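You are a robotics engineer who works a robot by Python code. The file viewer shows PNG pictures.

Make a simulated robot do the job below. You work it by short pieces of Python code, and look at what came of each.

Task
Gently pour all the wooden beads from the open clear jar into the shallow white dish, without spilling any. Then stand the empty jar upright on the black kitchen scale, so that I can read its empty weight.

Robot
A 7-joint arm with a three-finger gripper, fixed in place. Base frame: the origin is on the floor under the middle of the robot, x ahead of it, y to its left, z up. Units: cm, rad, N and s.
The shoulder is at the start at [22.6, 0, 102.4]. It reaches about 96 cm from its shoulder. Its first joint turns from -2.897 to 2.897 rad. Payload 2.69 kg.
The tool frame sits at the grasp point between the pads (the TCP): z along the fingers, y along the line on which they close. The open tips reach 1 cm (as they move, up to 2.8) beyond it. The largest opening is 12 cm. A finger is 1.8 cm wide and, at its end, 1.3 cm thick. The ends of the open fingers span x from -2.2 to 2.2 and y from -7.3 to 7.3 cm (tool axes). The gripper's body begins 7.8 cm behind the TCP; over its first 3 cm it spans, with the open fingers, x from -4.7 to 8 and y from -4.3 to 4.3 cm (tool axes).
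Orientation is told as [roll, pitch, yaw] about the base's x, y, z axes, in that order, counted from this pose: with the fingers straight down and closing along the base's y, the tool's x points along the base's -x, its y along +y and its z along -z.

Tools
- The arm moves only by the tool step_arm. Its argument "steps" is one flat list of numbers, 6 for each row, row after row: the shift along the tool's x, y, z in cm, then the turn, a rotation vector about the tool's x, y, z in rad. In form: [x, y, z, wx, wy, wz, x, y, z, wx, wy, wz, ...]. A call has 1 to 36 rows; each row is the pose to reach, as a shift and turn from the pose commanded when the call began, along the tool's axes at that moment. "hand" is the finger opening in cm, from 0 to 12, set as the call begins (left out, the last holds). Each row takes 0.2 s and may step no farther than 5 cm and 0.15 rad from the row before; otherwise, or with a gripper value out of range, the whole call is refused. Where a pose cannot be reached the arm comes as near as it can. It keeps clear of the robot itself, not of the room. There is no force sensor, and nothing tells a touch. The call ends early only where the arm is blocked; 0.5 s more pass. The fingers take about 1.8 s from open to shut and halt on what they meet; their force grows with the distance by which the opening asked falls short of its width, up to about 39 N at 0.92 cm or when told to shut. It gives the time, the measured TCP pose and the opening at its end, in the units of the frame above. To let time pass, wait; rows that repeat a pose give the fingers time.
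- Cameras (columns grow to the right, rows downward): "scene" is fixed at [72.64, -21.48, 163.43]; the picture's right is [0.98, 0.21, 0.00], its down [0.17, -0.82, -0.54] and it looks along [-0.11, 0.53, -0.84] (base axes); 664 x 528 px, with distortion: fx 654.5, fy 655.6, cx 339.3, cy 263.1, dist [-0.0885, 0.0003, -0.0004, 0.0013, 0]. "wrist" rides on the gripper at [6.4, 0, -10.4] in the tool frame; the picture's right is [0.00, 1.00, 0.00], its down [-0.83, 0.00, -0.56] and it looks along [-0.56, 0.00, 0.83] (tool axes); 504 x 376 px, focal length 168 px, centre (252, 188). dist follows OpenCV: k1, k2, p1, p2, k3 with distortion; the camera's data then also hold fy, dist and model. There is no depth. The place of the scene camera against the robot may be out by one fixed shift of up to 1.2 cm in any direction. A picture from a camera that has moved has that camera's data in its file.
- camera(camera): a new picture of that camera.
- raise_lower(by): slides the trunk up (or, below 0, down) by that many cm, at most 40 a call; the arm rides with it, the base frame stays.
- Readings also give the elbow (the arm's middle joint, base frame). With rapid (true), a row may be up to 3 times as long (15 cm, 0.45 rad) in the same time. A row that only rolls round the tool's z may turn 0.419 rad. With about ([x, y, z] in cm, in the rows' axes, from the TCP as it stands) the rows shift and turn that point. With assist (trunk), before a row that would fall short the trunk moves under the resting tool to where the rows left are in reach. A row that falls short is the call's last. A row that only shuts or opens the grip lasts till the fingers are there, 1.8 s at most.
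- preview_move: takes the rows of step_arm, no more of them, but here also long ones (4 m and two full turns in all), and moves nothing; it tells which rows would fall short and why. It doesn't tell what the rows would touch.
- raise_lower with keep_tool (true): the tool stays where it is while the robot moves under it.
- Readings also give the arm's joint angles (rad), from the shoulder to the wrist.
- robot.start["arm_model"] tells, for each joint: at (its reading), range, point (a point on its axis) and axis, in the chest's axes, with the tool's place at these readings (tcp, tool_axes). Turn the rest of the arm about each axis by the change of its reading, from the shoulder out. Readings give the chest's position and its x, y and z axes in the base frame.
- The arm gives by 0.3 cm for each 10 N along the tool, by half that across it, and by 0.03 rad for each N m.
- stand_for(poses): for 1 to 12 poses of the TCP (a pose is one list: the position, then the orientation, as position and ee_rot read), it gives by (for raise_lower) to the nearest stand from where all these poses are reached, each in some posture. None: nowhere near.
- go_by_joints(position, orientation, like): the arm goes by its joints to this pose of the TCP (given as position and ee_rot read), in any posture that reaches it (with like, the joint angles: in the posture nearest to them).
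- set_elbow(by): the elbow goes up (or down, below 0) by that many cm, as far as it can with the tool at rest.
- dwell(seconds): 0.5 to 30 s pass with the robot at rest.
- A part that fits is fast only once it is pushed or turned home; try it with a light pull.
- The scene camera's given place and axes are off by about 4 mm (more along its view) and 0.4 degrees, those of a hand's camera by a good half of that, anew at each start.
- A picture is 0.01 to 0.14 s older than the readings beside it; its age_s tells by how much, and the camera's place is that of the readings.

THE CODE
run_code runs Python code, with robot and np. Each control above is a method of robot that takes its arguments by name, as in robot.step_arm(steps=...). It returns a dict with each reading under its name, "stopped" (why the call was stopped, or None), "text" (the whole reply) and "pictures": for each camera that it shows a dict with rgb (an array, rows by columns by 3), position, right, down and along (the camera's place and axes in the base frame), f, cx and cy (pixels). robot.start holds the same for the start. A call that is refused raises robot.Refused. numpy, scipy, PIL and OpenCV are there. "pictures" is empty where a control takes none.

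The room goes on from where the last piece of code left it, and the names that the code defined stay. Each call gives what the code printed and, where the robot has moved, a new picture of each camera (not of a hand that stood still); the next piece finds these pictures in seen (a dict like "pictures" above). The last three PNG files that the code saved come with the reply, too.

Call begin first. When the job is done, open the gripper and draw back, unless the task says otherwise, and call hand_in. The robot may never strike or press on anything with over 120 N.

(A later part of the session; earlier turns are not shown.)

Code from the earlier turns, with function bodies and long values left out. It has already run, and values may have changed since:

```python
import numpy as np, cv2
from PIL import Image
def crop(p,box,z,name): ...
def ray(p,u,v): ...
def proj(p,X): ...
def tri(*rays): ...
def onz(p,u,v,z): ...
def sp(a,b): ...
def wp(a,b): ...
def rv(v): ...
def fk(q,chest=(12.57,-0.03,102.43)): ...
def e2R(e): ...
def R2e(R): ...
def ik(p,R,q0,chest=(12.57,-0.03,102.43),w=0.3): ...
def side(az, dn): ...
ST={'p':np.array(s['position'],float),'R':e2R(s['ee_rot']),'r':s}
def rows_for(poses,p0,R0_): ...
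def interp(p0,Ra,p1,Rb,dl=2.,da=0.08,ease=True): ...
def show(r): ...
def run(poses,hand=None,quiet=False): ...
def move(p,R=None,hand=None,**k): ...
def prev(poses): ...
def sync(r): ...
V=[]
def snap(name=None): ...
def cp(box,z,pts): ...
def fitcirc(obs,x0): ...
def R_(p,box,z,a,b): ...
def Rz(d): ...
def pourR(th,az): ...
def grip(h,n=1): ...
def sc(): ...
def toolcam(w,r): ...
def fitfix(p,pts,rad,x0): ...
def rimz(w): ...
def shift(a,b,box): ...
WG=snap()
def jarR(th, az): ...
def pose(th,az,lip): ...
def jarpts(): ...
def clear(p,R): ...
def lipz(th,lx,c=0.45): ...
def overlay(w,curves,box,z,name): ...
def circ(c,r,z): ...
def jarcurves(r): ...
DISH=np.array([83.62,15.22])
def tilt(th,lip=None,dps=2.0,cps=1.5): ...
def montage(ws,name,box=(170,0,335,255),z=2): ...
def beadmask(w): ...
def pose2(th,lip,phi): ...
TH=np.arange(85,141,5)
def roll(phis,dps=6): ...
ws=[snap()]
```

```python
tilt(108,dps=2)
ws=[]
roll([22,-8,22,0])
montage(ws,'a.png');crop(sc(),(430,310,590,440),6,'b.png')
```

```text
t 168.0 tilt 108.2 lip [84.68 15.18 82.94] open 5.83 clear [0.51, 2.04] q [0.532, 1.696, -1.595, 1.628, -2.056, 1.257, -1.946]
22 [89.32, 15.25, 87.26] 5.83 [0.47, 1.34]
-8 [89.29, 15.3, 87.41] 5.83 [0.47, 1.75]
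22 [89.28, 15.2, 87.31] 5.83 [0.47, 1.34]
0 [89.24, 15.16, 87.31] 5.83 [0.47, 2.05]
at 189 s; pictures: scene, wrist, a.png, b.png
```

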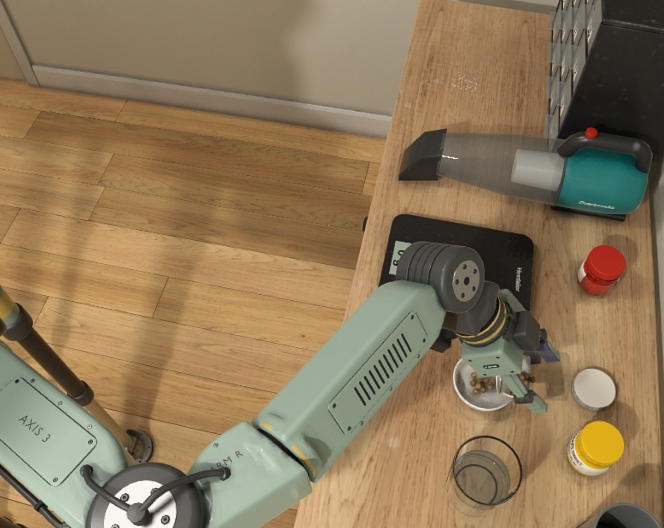

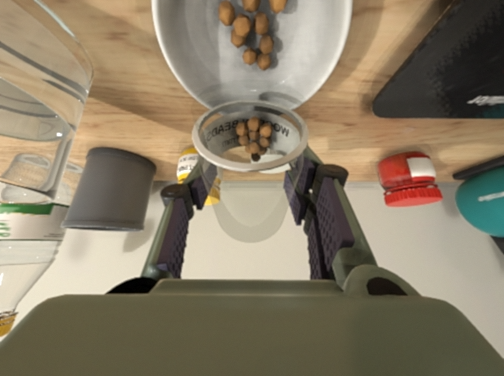

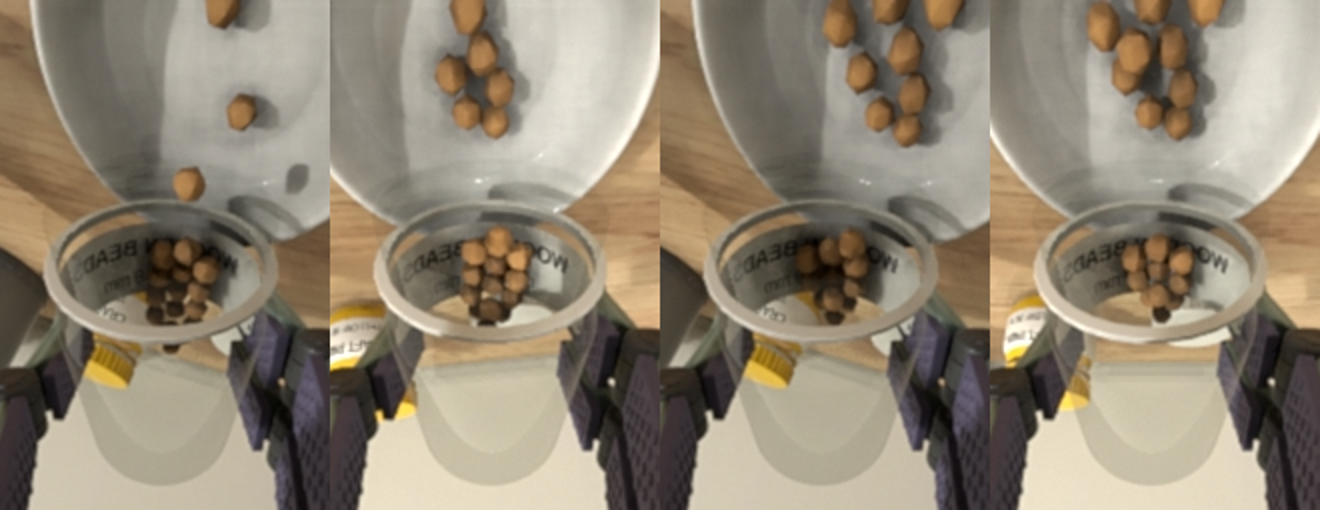

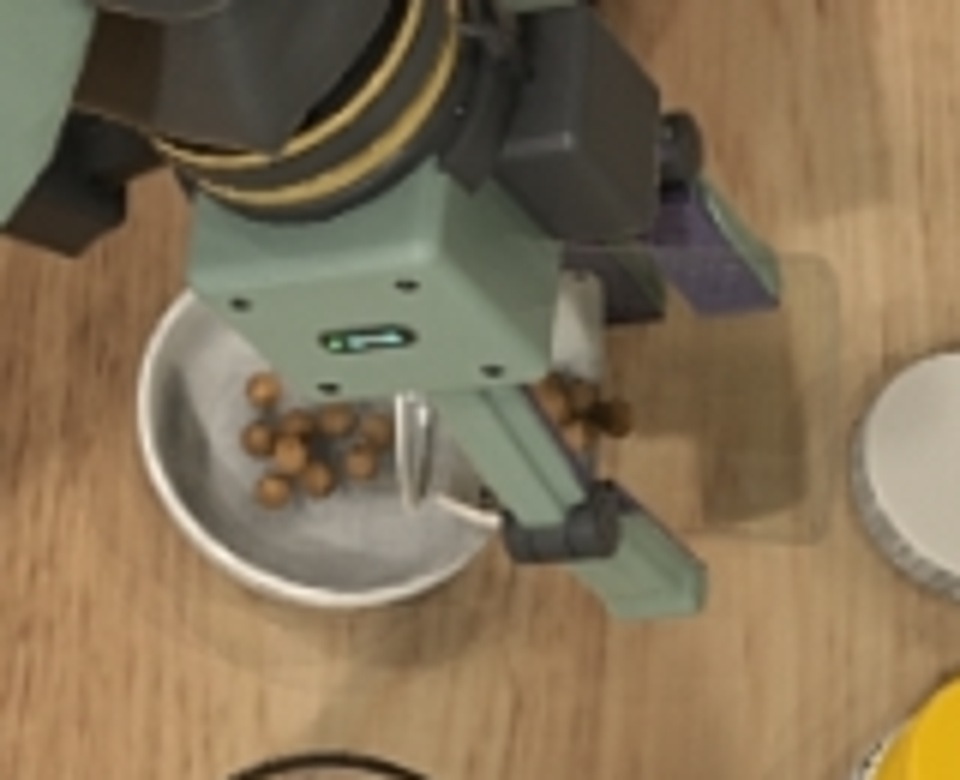

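```python
tilt(113,dps=1.5)
ws=[snap()]
roll([22,-8,0])
montage(ws,'a.png');crop(sc(),(430,310,590,440),6,'b.png')
```

```text
t 192.8 tilt 113.0 lip [84.72 15.3  82.71] open 5.83 clear [0.52, 2.03] q [0.559, 1.688, -1.618, 1.705, -2.169, 1.236, -1.859]
22 [88.94, 15.36, 87.41] 5.83 [0.5, 1.33]
-8 [88.87, 15.38, 87.47] 5.83 [0.5, 1.74]
0 [88.86, 15.41, 87.43] 5.83 [0.5, 2.03]
at 205 s; pictures: scene, wrist, a.png, b.png
```

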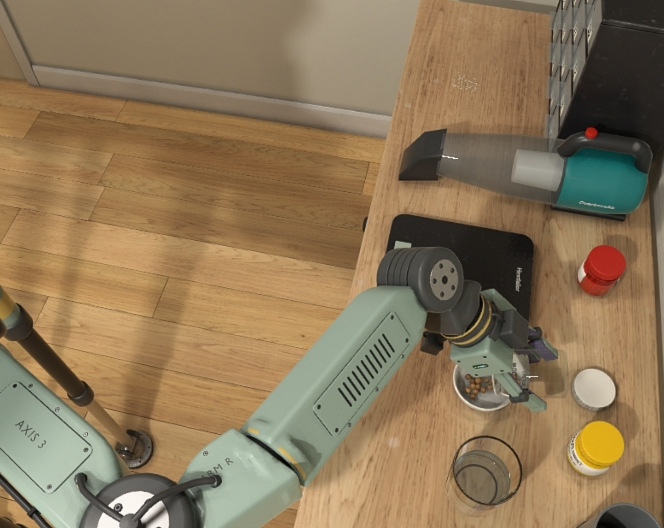

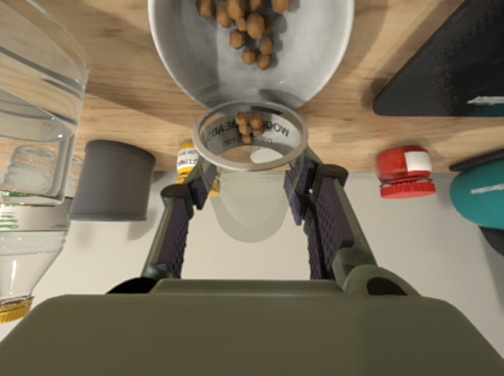

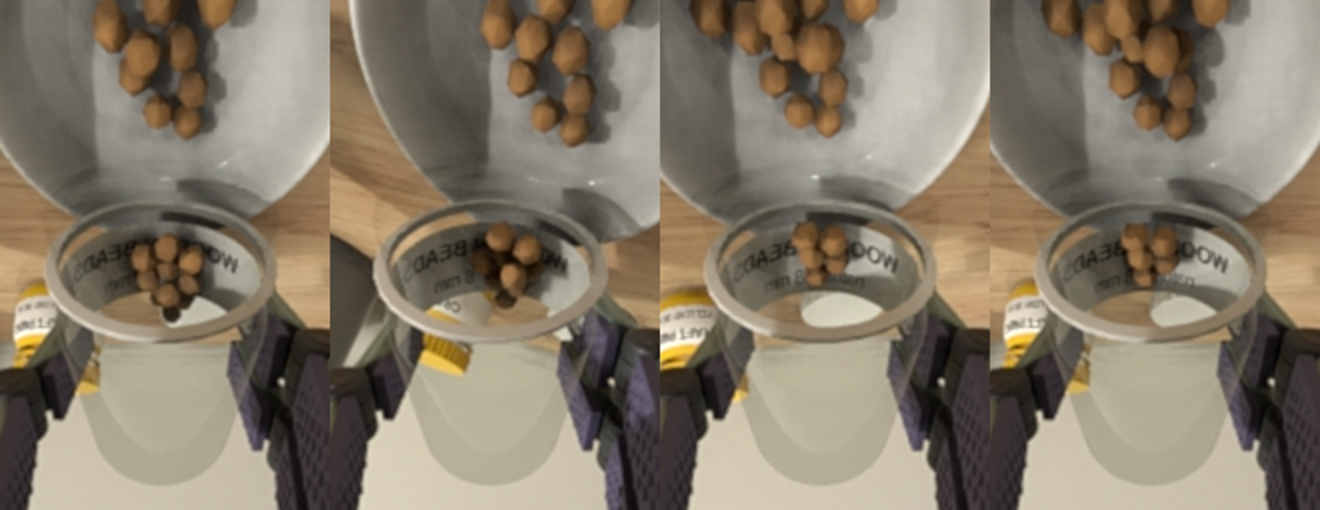

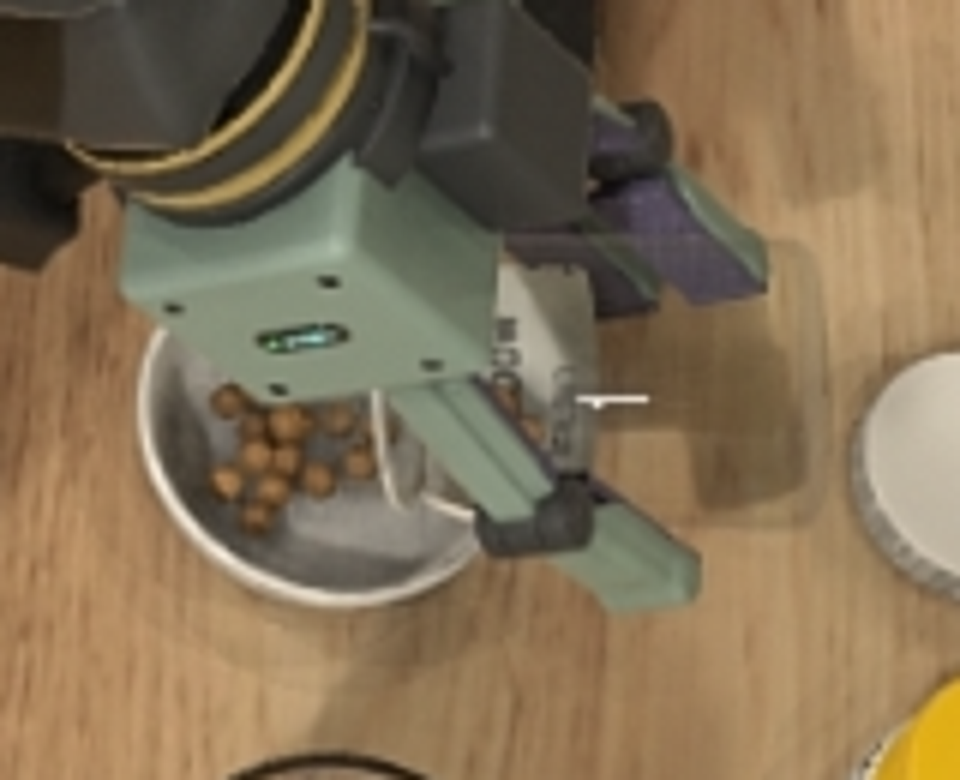

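```python
LX=85.3
LZ=np.maximum(np.array([lipz(t,LX,0.45) for t in TH]),82.6);print(LZ)
tilt(113,cps=0.5)
tilt(119,dps=1.5)
ws=[snap()]
roll([22,-8,0])
montage(ws,'a.png');crop(sc(),(430,310,590,440),6,'b.png')
```

```text
[84.1  83.9  83.65 83.45 83.25 83.05 82.8  82.6  82.6  82.6  82.6  82.6 ]
t 206.4 tilt 113.2 lip [85.31 15.19 82.95] open 5.83 clear [0.52, 2.58] q [0.55, 1.688, -1.613, 1.684, -2.169, 1.236, -1.871]
t 210.6 tilt 118.9 lip [85.23 15.23 82.83] open 5.83 clear [0.68, 2.62] q [0.576, 1.686, -1.641, 1.768, -2.304, 1.227, -1.77]
22 [88.99, 15.37, 87.79] 5.83 [0.48, 1.9]
-8 [88.95, 15.41, 87.78] 5.83 [0.48, 2.24]
0 [89.02, 15.38, 87.83] 5.83 [0.48, 2.49]
at 222 s; pictures: scene, wrist, a.png, b.png
```

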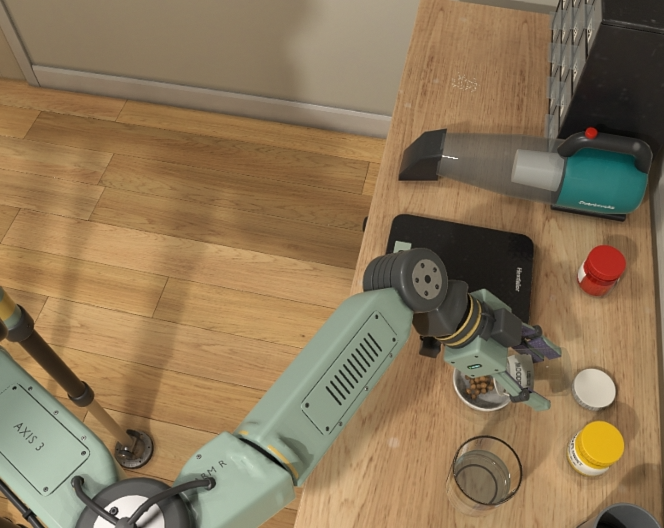

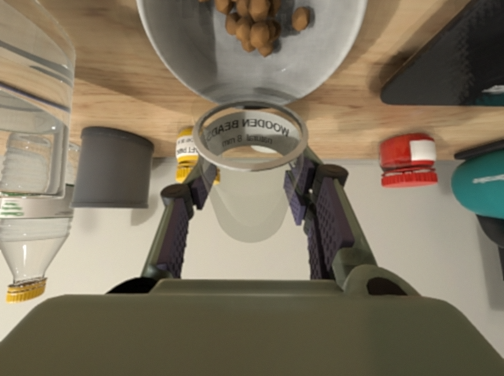

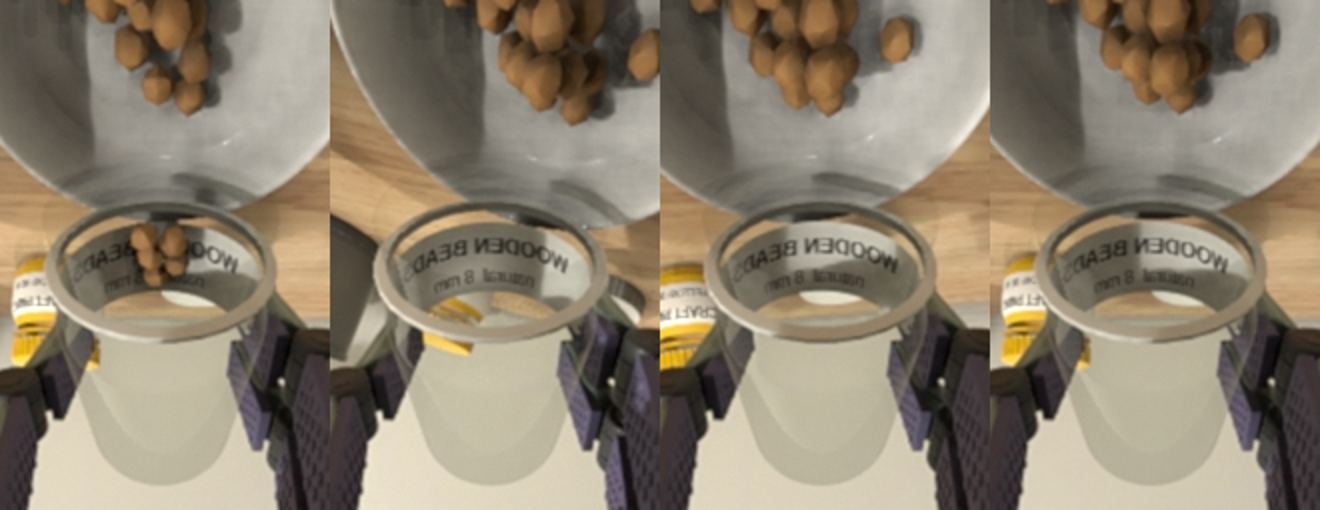

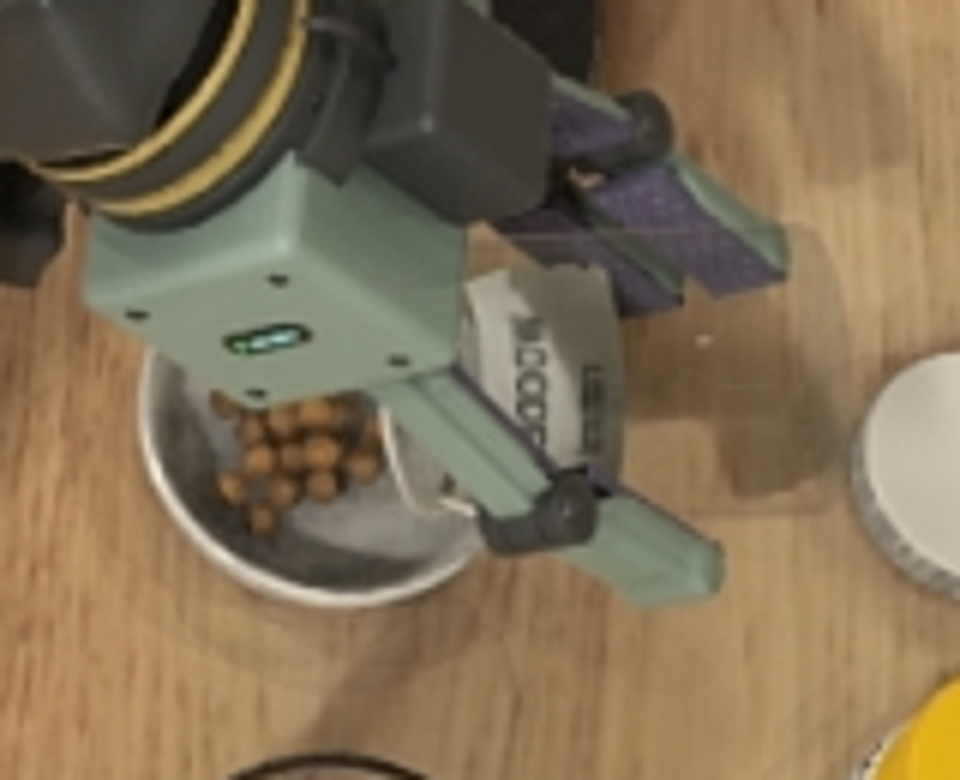

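```python
tilt(117,[85.3,DISH[1],87],cps=2)
move([86,15.4,94],jarR(90,180),dl=1,da=0.05)
move([84,15.4,95],jarR(68,180),dl=1,da=0.05)
ts=np.linspace(0,1,37)[1:];ts=0.5*ts+0.5*ts*ts*(3-2*ts)
p0=ST['p'].copy();p1=np.array([74,16,96.])
P=[(p0+(p1-p0)*t,jarR(68,180*(1-t))) for t in ts]
run(P);w=snap();crop(w,(190,0,320,255),4,'a.png');crop(sc(),(440,335,530,425),10,'b.png')
```

```text
t 224.0 tilt 117.2 lip [85.19 15.26 87.15] open 5.83 clear [4.63, 6.02] q [0.571, 1.759, -1.576, 1.73, -2.166, 1.248, -1.843]
t 227.1 pos [85.96, 15.42, 94.12] rot [-0.007, -0.35, 0.007] open 5.83 q [0.457, 1.785, -1.454, 1.424, -1.667, 1.525, -2.169] elb [55.5, -12.4, 110.52] chest [12.54, 0.04, 102.2] stop None
   err 0.13 0.01
t 230.0 pos [83.92, 15.5, 95.09] rot [-0.002, 0.039, 0.003] open 5.83 q [0.279, 1.787, -1.443, 1.026, -1.424, 1.819, -2.365] elb [57.15, -6.08, 110.42] chest [12.55, 0.04, 102.19] stop None
   err 0.16 0.004
t 237.5 pos [73.9, 16.0, 96.05] rot [0.003, 0.046, -3.143] open 5.83 q [0.532, 1.941, -1.484, 1.587, -1.241, 1.628, 1.082] elb [53.1, -14.01, 115.51] chest [12.71, -0.02, 102.11] stop None
   err 0.11 0.007
at 238 s; pictures: scene, wrist, a.png, b.png
```

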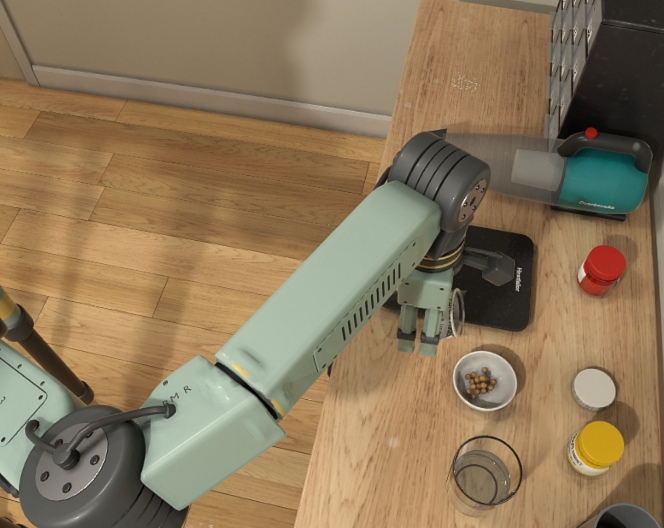

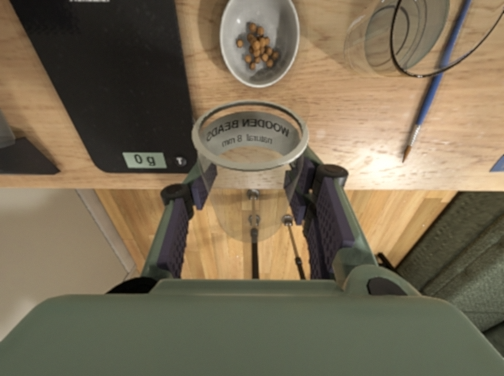

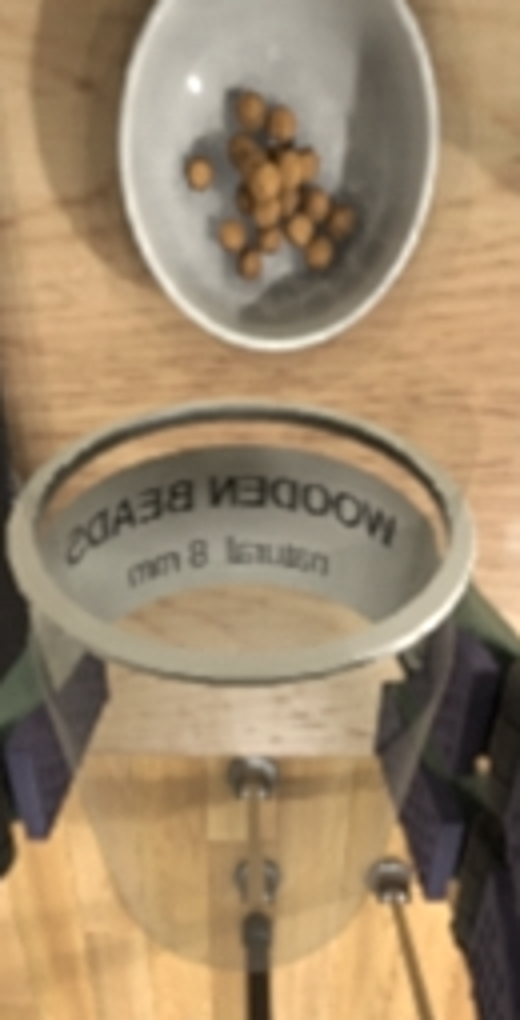

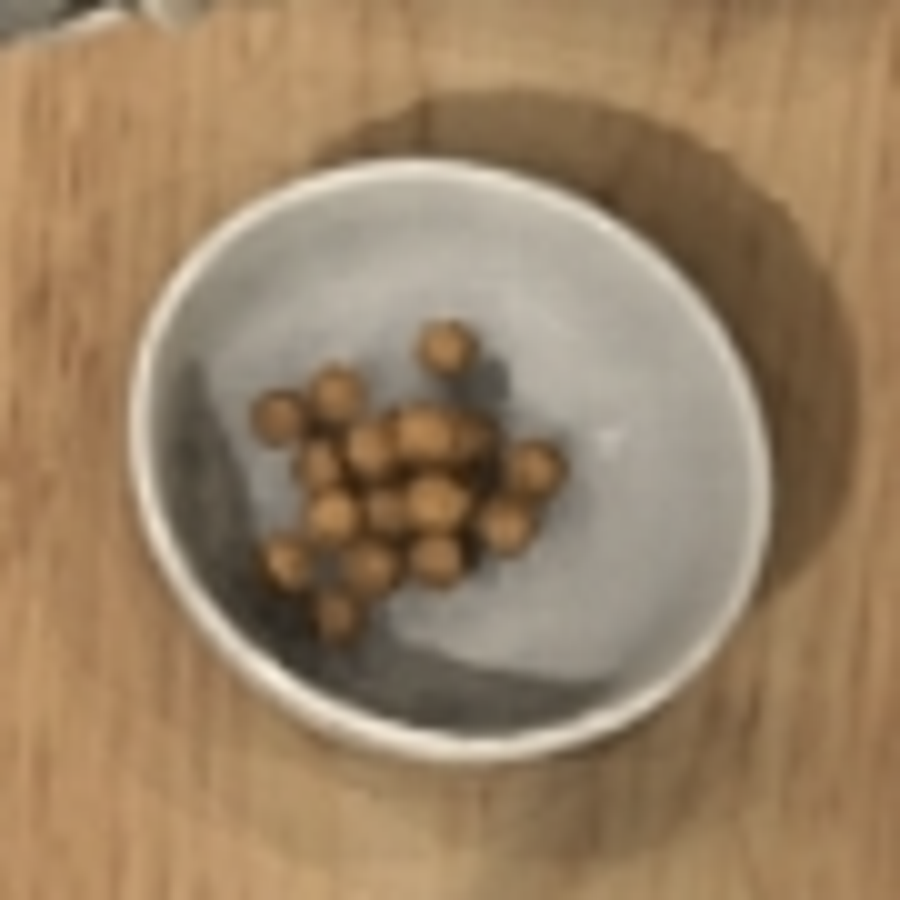

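```python
for a,b in [(300,212),(275,790),(0,212)]: print(onz(V[2],*cp((130,60),4,[(a,b)])[0],82.06))
for a,b in [(152,227),(472,227),(461,637),(122,637)]: print(onz(V[0],*cp((100,40),4,[(a,b)])[0],82.06))
Rp=jarR(0,10)
r=prev([(np.array([76,22,95.]),jarR(30,5)),(np.array([79.3,32.9,92.]),Rp),(np.array([79.3,32.9,86.]),Rp)])
if 'every row' in r['text']:
    move([76,22,95.],jarR(30,5),dl=1.5,da=0.07)
    move([79.3,32.9,91.],Rp,dl=1.5,da=0.06)
    move([79.3,32.9,87.6],Rp,dl=0.7)
    w=snap();print(shift(WG,w,(215,118,290,175)));crop(w,(130,60,375,290),4,'a.png');crop(sc(),(350,180,560,350),5,'b.png')
```

```text
[89.   24.67 82.06]
[67.33 24.27 82.06]
[88.94 36.56 82.06]
[88.97 41.04 82.06]
[89.07 24.32 82.06]
[67.56 24.36 82.06]
[67.54 40.91 82.06]
every row is in reach
t 240.8 pos [76.03, 22.12, 94.91] rot [0.006, 0.709, -3.051] open 5.83 q [0.543, 1.89, -1.491, 2.007, -1.955, 1.401, 1.463] elb [53.58, -14.65, 114.42] chest [12.64, -0.05, 102.56] stop None
   err 0.15 0.005
t 244.0 pos [79.33, 33.03, 91.02] rot [0.024, 1.231, -2.947] open 5.83 q [0.25, 1.791, -1.817, 1.976, -2.721, 1.412, 1.838] elb [57.98, -5.27, 109.68] chest [12.73, 0.08, 102.49] stop None
   err 0.13 0.007
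t 245.9 pos [79.32, 33.04, 87.68] rot [0.02, 1.232, -2.946] open 5.83 q [0.236, 1.733, -1.869, 1.962, -2.793, 1.417, 1.868] elb [58.19, -4.96, 107.13] chest [12.73, 0.07, 102.5] stop None
   err 0.16 0.006
(array([ 0.23, -0.18], dtype=float32), 0.709)
at 246 s; pictures: scene, wrist, a.png, b.png
```

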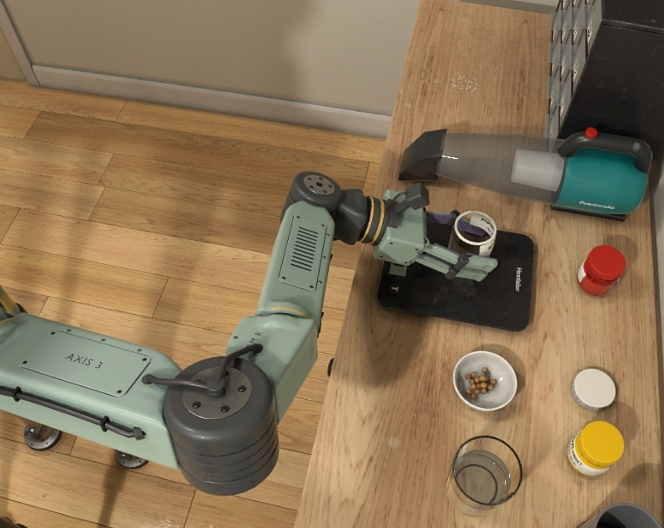

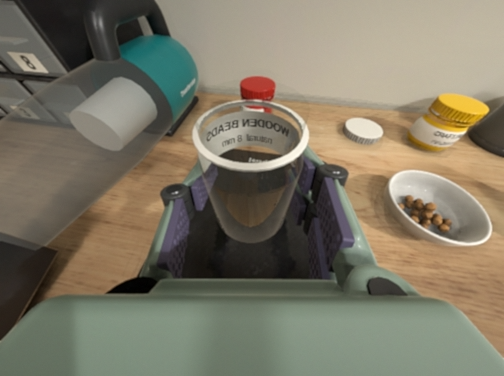

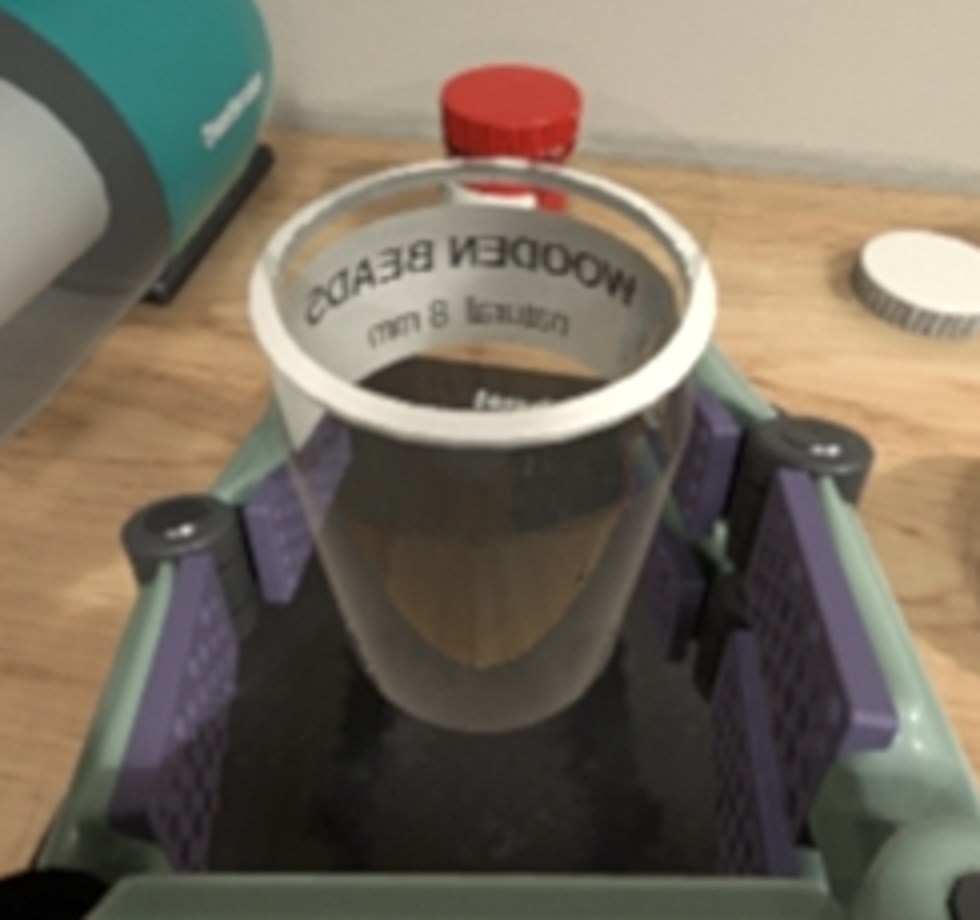

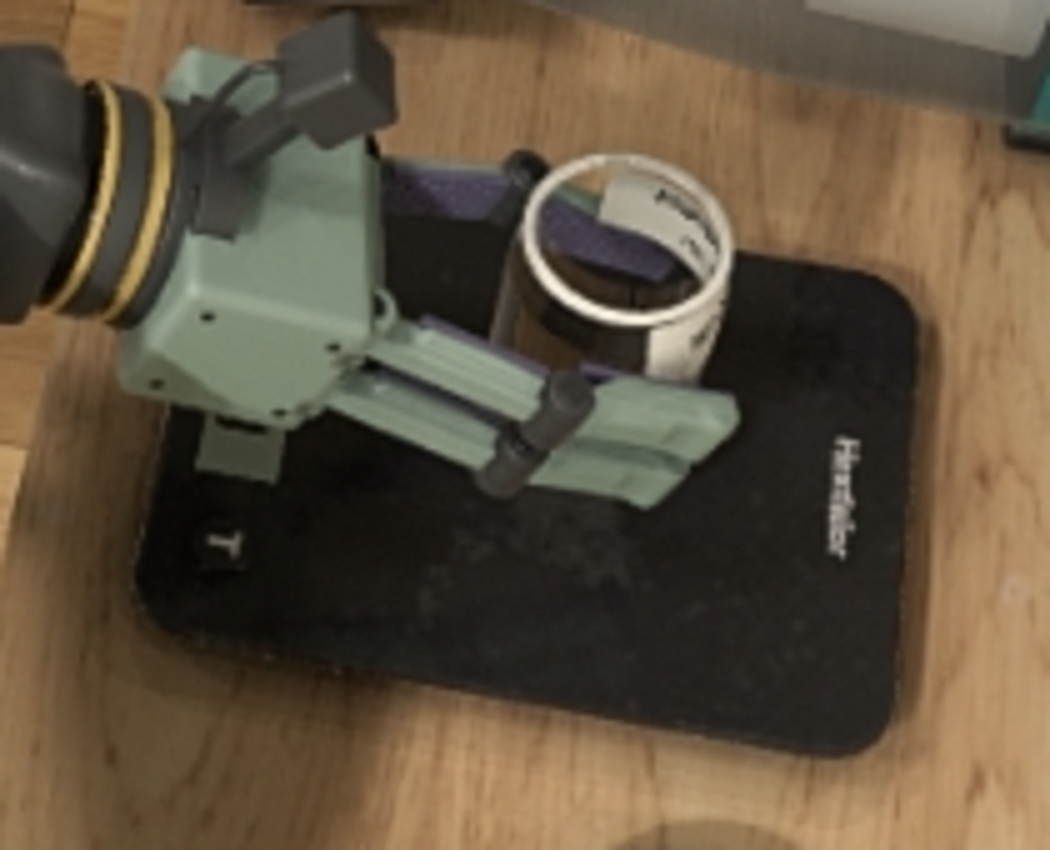

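```python
ims=[]
for z in (86.8,86.55,86.35,86.15,86.0):
    r=move([79.3,32.9,z],Rp,dl=0.25);w=snap();print('   dz',round(r['position'][2]-z,2),shift(V[-2],w,(215,118,290,175)))
    ims.append(sc()['rgb'][215:310,375:500])
    if r['position'][2]-z>0.22: break
im=np.hstack(ims);Image.fromarray(im).resize((im.shape[1]*3,im.shape[0]*3),Image.BICUBIC).save('a.png')
```

```text
t 247.1 pos [79.28, 33.0, 86.78] rot [0.02, 1.232, -2.947] open 5.83 q [0.232, 1.719, -1.881, 1.957, -2.808, 1.417, 1.874] elb [58.21, -4.8, 106.44] chest [12.73, 0.07, 102.5] stop None
   err 0.1 0.006
   dz -0.02 (array([ 0.1 , -0.13], dtype=float32), 0.938)
t 247.8 pos [79.3, 32.96, 86.65] rot [0.02, 1.232, -2.947] open 5.83 q [0.23, 1.716, -1.885, 1.955, -2.813, 1.415, 1.876] elb [58.34, -4.87, 106.68] chest [12.73, 0.07, 102.5] stop None
   err 0.12 0.006
   dz 0.1 (array([ 0.13, -0.12], dtype=float32), 0.991)
t 248.4 pos [79.29, 32.84, 86.5] rot [0.02, 1.232, -2.947] open 5.83 q [0.23, 1.714, -1.887, 1.953, -2.817, 1.415, 1.878] elb [58.34, -4.87, 106.68] chest [12.73, 0.07, 102.5] stop None
   err 0.16 0.006
   dz 0.15 (array([ 0.06, -0.08], dtype=float32), 0.996)
t 249.0 pos [79.31, 32.95, 86.21] rot [0.02, 1.232, -2.947] open 5.83 q [0.229, 1.709, -1.892, 1.951, -2.822, 1.415, 1.88] elb [58.35, -4.85, 106.21] chest [12.73, 0.07, 102.5] stop None
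   err 0.08 0.006
   dz 0.06 (array([ 0.12, -0.08], dtype=float32), 0.991)
t 249.5 pos [79.42, 33.02, 86.01] rot [0.02, 1.232, -2.947] open 5.83 q [0.229, 1.707, -1.894, 1.951, -2.824, 1.415, 1.88] elb [58.22, -5.0, 106.16] chest [12.73, 0.07, 102.5] stop None
   err 0.17 0.006
   dz 0.01 (array([ 0.06, -0.07], dtype=float32), 0.995)
at 250 s; pictures: scene, wrist, a.png
```

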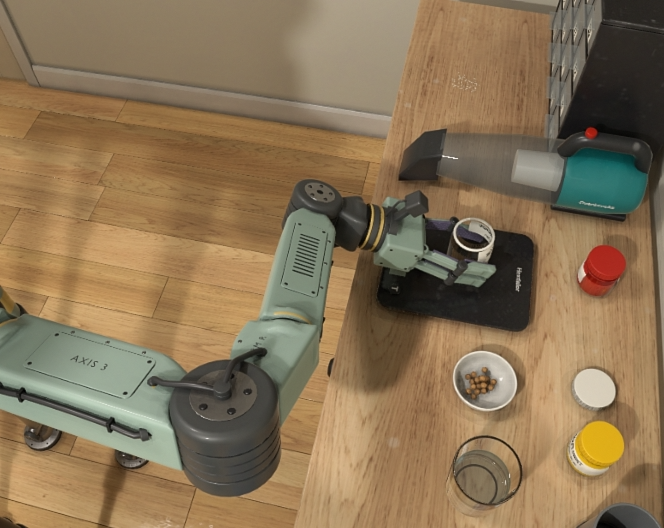

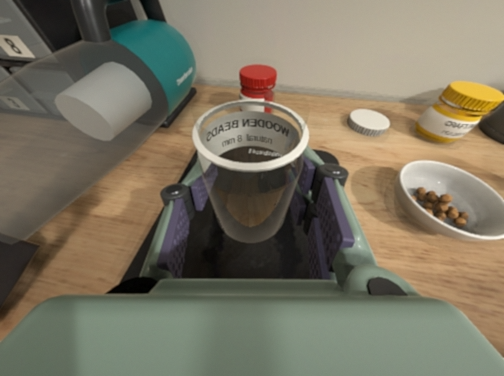

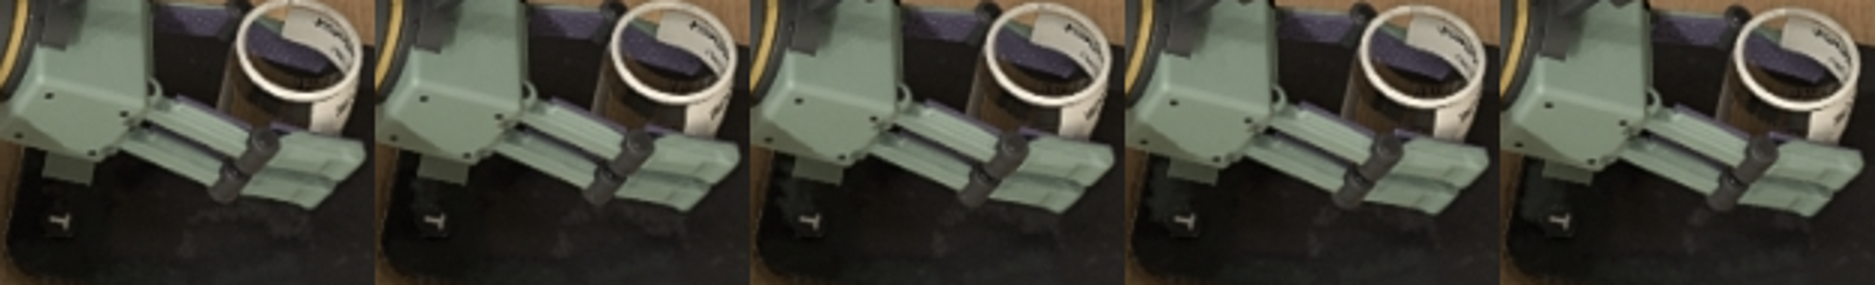

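```python
def sceneshift(a,b):return shift(a,b,(395,215,430,265))
sa=sc()
for z in (85.82,85.65):
    r=move([79.3,32.9,z],Rp,dl=0.25);w=snap();sb=sc()
    print('   dz',round(r['position'][2]-z,2),'fk',fk(np.array(r['joint angles']),r['chest position'])[0],'bg',shift(V[-2],w,(395,160,500,235)),'hand in scene',sceneshift(sa,sb));sa=sb
    if r['position'][2]-z>0.2: break
for i in range(-7,-1):print(shift(V[i],V[i+1],(395,160,500,235)))
```

```text
t 250.2 pos [79.41, 33.01, 86.01] rot [0.015, 1.232, -2.953] open 5.83 q [0.225, 1.726, -1.901, 1.951, -2.81, 1.41, 1.895] elb [58.23, -4.46, 106.7] chest [12.63, 0.01, 102.08] stop None
   err 0.25 0.005
   dz 0.19 fk [79.39 32.94 85.95] bg (array([ 0.32, -0.51], dtype=float32), 0.997) hand in scene (array([-0.11,  0.13], dtype=float32), 0.999)
t 250.7 pos [79.4, 33.0, 86.0] rot [0.013, 1.231, -2.955] open 5.83 q [0.225, 1.724, -1.901, 1.951, -2.812, 1.41, 1.895] elb [58.07, -4.61, 106.49] chest [12.62, 0.0, 102.1] stop None
   err 0.38 0.003
   dz 0.35 fk [79.36 32.96 85.91] bg (array([-0.04, -0.12], dtype=float32), 1.0) hand in scene (array([-0.02,  0.02], dtype=float32), 1.0)
(array([ 2.05, -1.39], dtype=float32), 0.995)
(array([ 1.4 , -0.83], dtype=float32), 0.997)
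(array([ 1.82, -1.35], dtype=float32), 0.996)
(array([ 1.67, -0.88], dtype=float32), 0.997)
(array([ 0.32, -0.51], dtype=float32), 0.997)
(array([-0.04, -0.12], dtype=float32), 1.0)
at 251 s; pictures: scene, wrist
```

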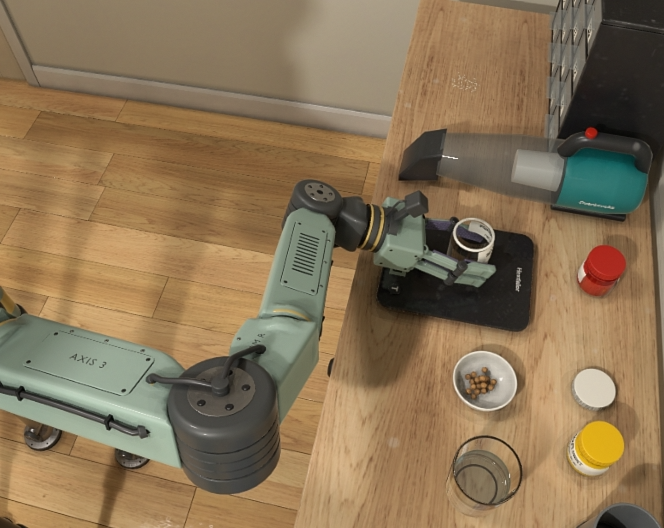

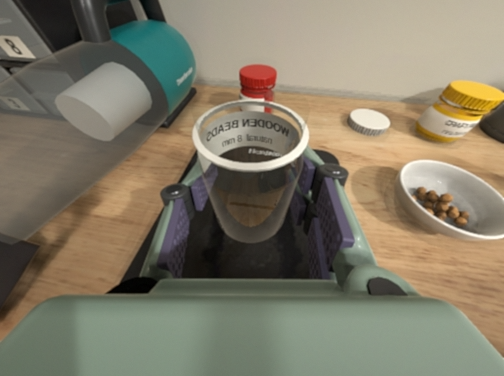

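```python
move([79.35,32.95,85.93],Rp,dl=0.25)
grip(7.0,4);grip(10,5)
w=snap();crop(w,(130,60,375,290),4,'a.png')
zt=ST['R'][:,2]
move(ST['p']-8*zt+np.array([0,0,1.]),dl=0.8)
move([68,29,100],side(5,45),dl=1.5,da=0.06)
w=snap();crop(w,(140,40,440,280),4,'b.png');crop(sc(),(350,180,560,430),4,'c.png')
```

```text
t 251.3 pos [79.41, 33.01, 86.01] rot [0.015, 1.231, -2.954] open 5.83 q [0.225, 1.724, -1.899, 1.951, -2.81, 1.41, 1.894] elb [58.16, -4.88, 106.54] chest [12.64, 0.01, 102.08] stop None
   err 0.12 0.004
t 252.5 pos [79.39, 32.94, 86.01] rot [0.017, 1.231, -2.954] open 7.03 q [0.225, 1.723, -1.901, 1.951, -2.813, 1.41, 1.894] elb [58.07, -4.89, 106.31] chest [12.66, 0.02, 102.09] stop None
t 254.1 pos [79.39, 32.94, 86.01] rot [0.017, 1.231, -2.954] open 10.04 q [0.225, 1.723, -1.901, 1.951, -2.813, 1.41, 1.894] elb [58.07, -4.89, 106.31] chest [12.66, 0.02, 102.09] stop None
t 257.6 pos [71.8, 31.68, 89.64] rot [0.015, 1.231, -2.954] open 10.04 q [0.255, 1.766, -1.826, 2.183, -2.752, 1.607, 1.918] elb [57.84, -5.64, 108.81] chest [12.62, 0.0, 102.6] stop None
   err 0.13 0.004
t 260.4 pos [68.05, 29.19, 100.03] rot [0.01, 0.785, -3.044] open 10.04 q [0.339, 1.88, -1.346, 2.084, -1.977, 1.689, 1.63] elb [55.6, -8.24, 113.93] chest [12.53, 0.0, 102.46] stop None
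   err 0.2 0.008
at 260 s; pictures: scene, wrist, a.png, b.png, c.png
```

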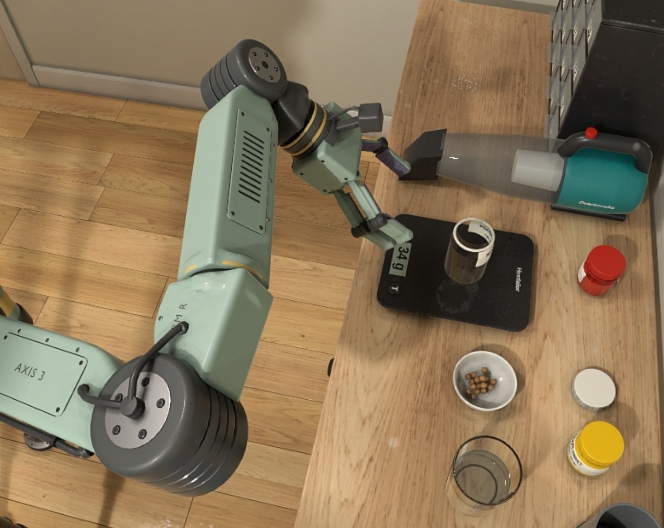

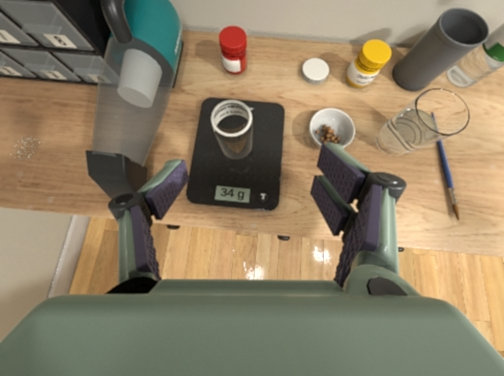

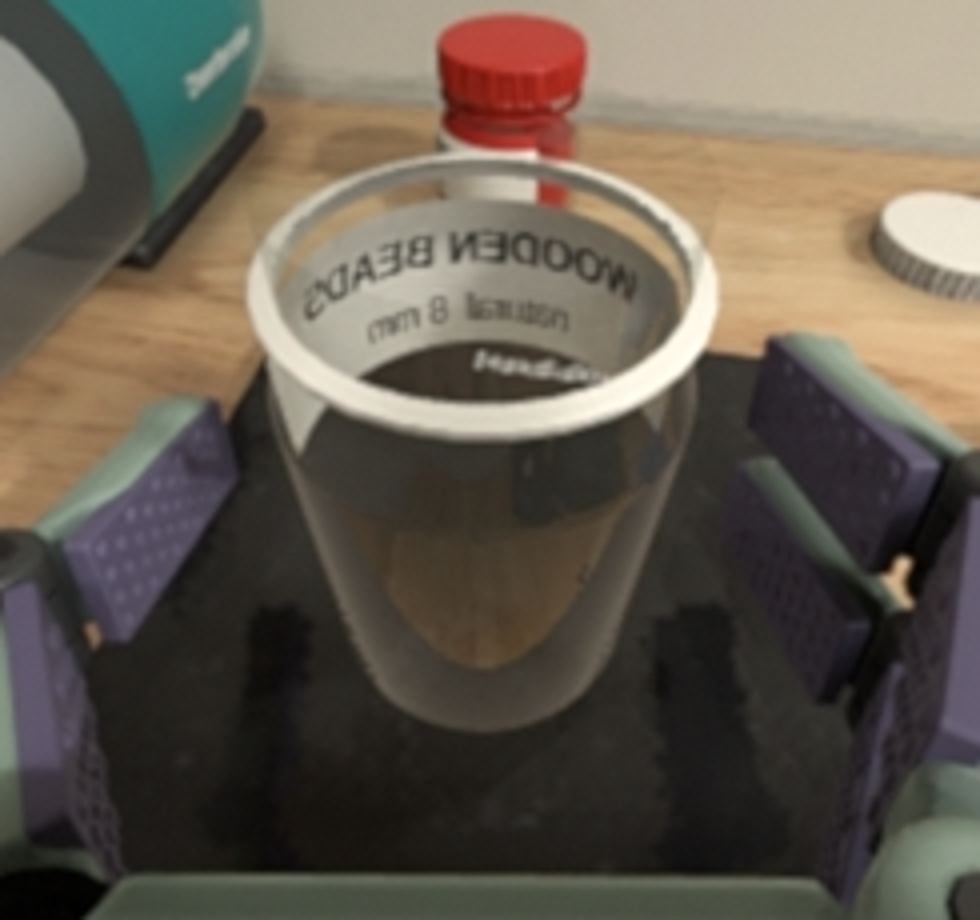

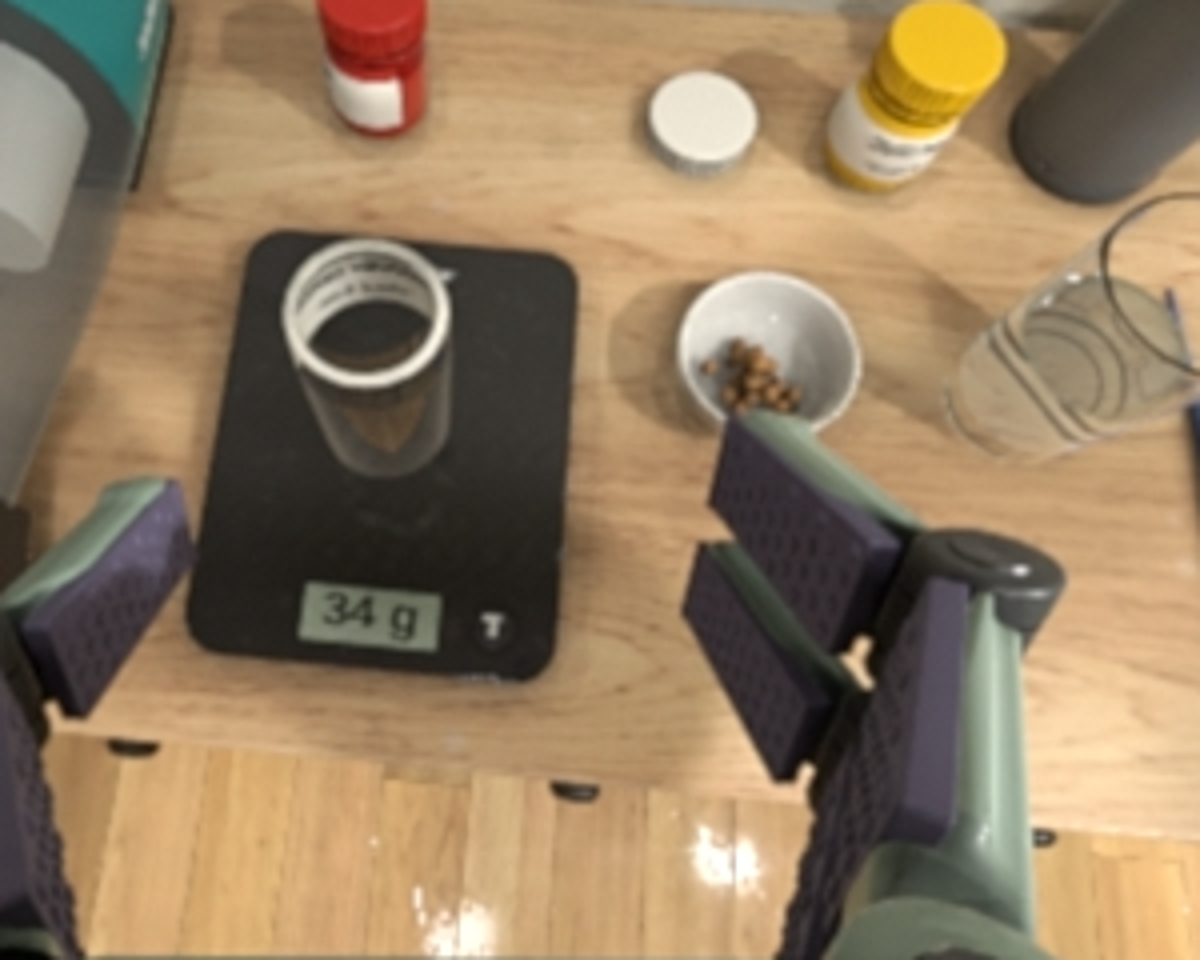

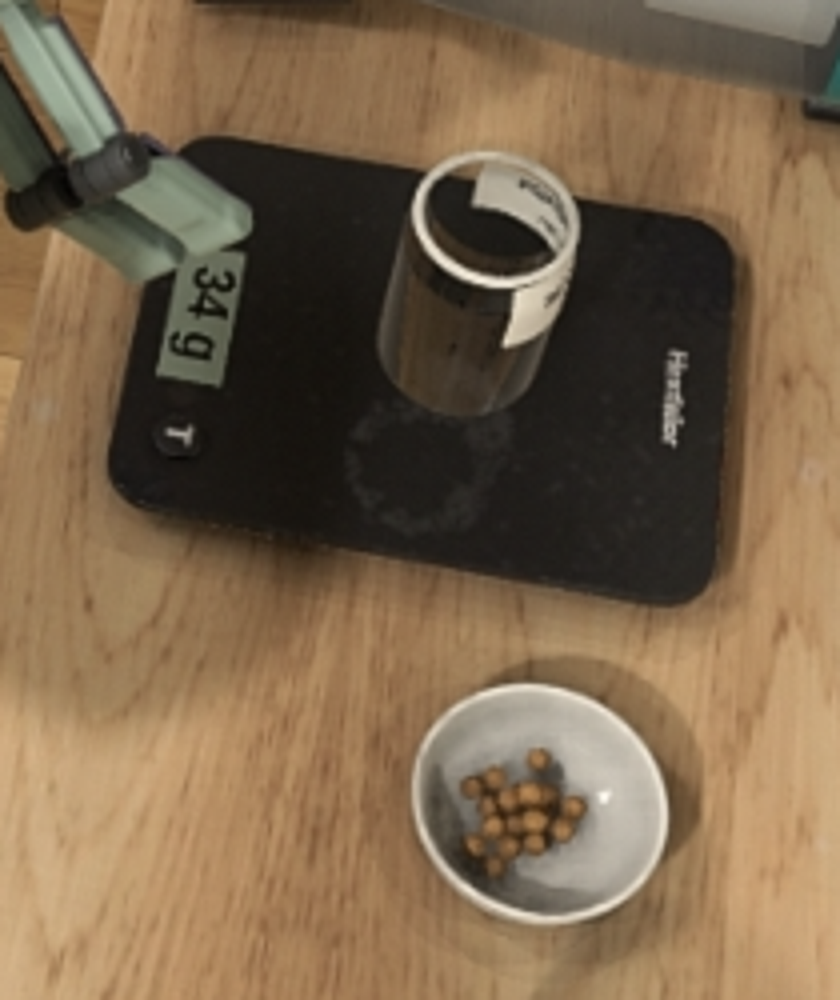

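```python
move([72,17,100],side(0,55),dl=1.5,da=0.06)
move([81,17,90],side(0,58),dl=1.2,da=0.06)
def dishcrop(name):
    ws=[snap() for _ in range(3)];w=dict(ws[0],rgb=np.mean([x['rgb'] for x in ws],0).astype(np.uint8))
    u,v=proj(w,[83.2,15.3,81.3])[0].astype(int);crop(w,(u-36,v-36,u+36,v+36),12,name);return w
D1=dishcrop('a.png')
move([79,17,88],side(0,38),dl=1.2,da=0.06);D2=dishcrop('b.png')
move([81,17,92],side(0,58),dl=1.2,da=0.06)
move([86,17,90],side(0,78),dl=1.2,da=0.06);D3=dishcrop('c.png')
```

```text
t 263.5 pos [71.93, 17.06, 100.07] rot [0.005, 0.613, -3.137] open 10.04 q [0.63, 1.81, -1.243, 2.058, -1.815, 1.669, 1.41] elb [52.75, -17.59, 112.0] chest [12.53, 0.0, 102.46] stop None
   err 0.12 0.005
t 267.6 pos [81.04, 16.98, 90.15] rot [0.005, 0.561, -3.138] open 10.04 q [0.564, 1.677, -1.459, 1.829, -1.976, 1.487, 1.274] elb [54.86, -16.22, 106.8] chest [12.53, 0.0, 102.46] stop None
   err 0.16 0.005
t 269.7 pos [79.04, 16.97, 88.02] rot [0.005, 0.91, -3.135] open 10.04 q [0.634, 1.646, -1.611, 2.115, -2.44, 1.454, 1.567] elb [53.86, -18.31, 104.65] chest [12.53, 0.0, 102.46] stop None
   err 0.05 0.005
t 271.8 pos [80.95, 17.1, 92.1] rot [0.008, 0.563, 3.141] open 10.04 q [0.559, 1.702, -1.428, 1.817, -1.946, 1.511, 1.265] elb [54.76, -15.67, 107.92] chest [12.53, -0.01, 102.46] stop None
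   err 0.15 0.009
t 273.9 pos [85.82, 17.21, 90.18] rot [0.004, 0.21, -3.14] open 10.04 q [0.36, 1.677, -1.422, 1.288, -1.681, 1.62, 0.92] elb [57.42, -9.32, 106.6] chest [12.53, 0.01, 102.46] stop None
   err 0.33 0.004
at 274 s; pictures: scene, wrist, a.png, b.png, c.png
```

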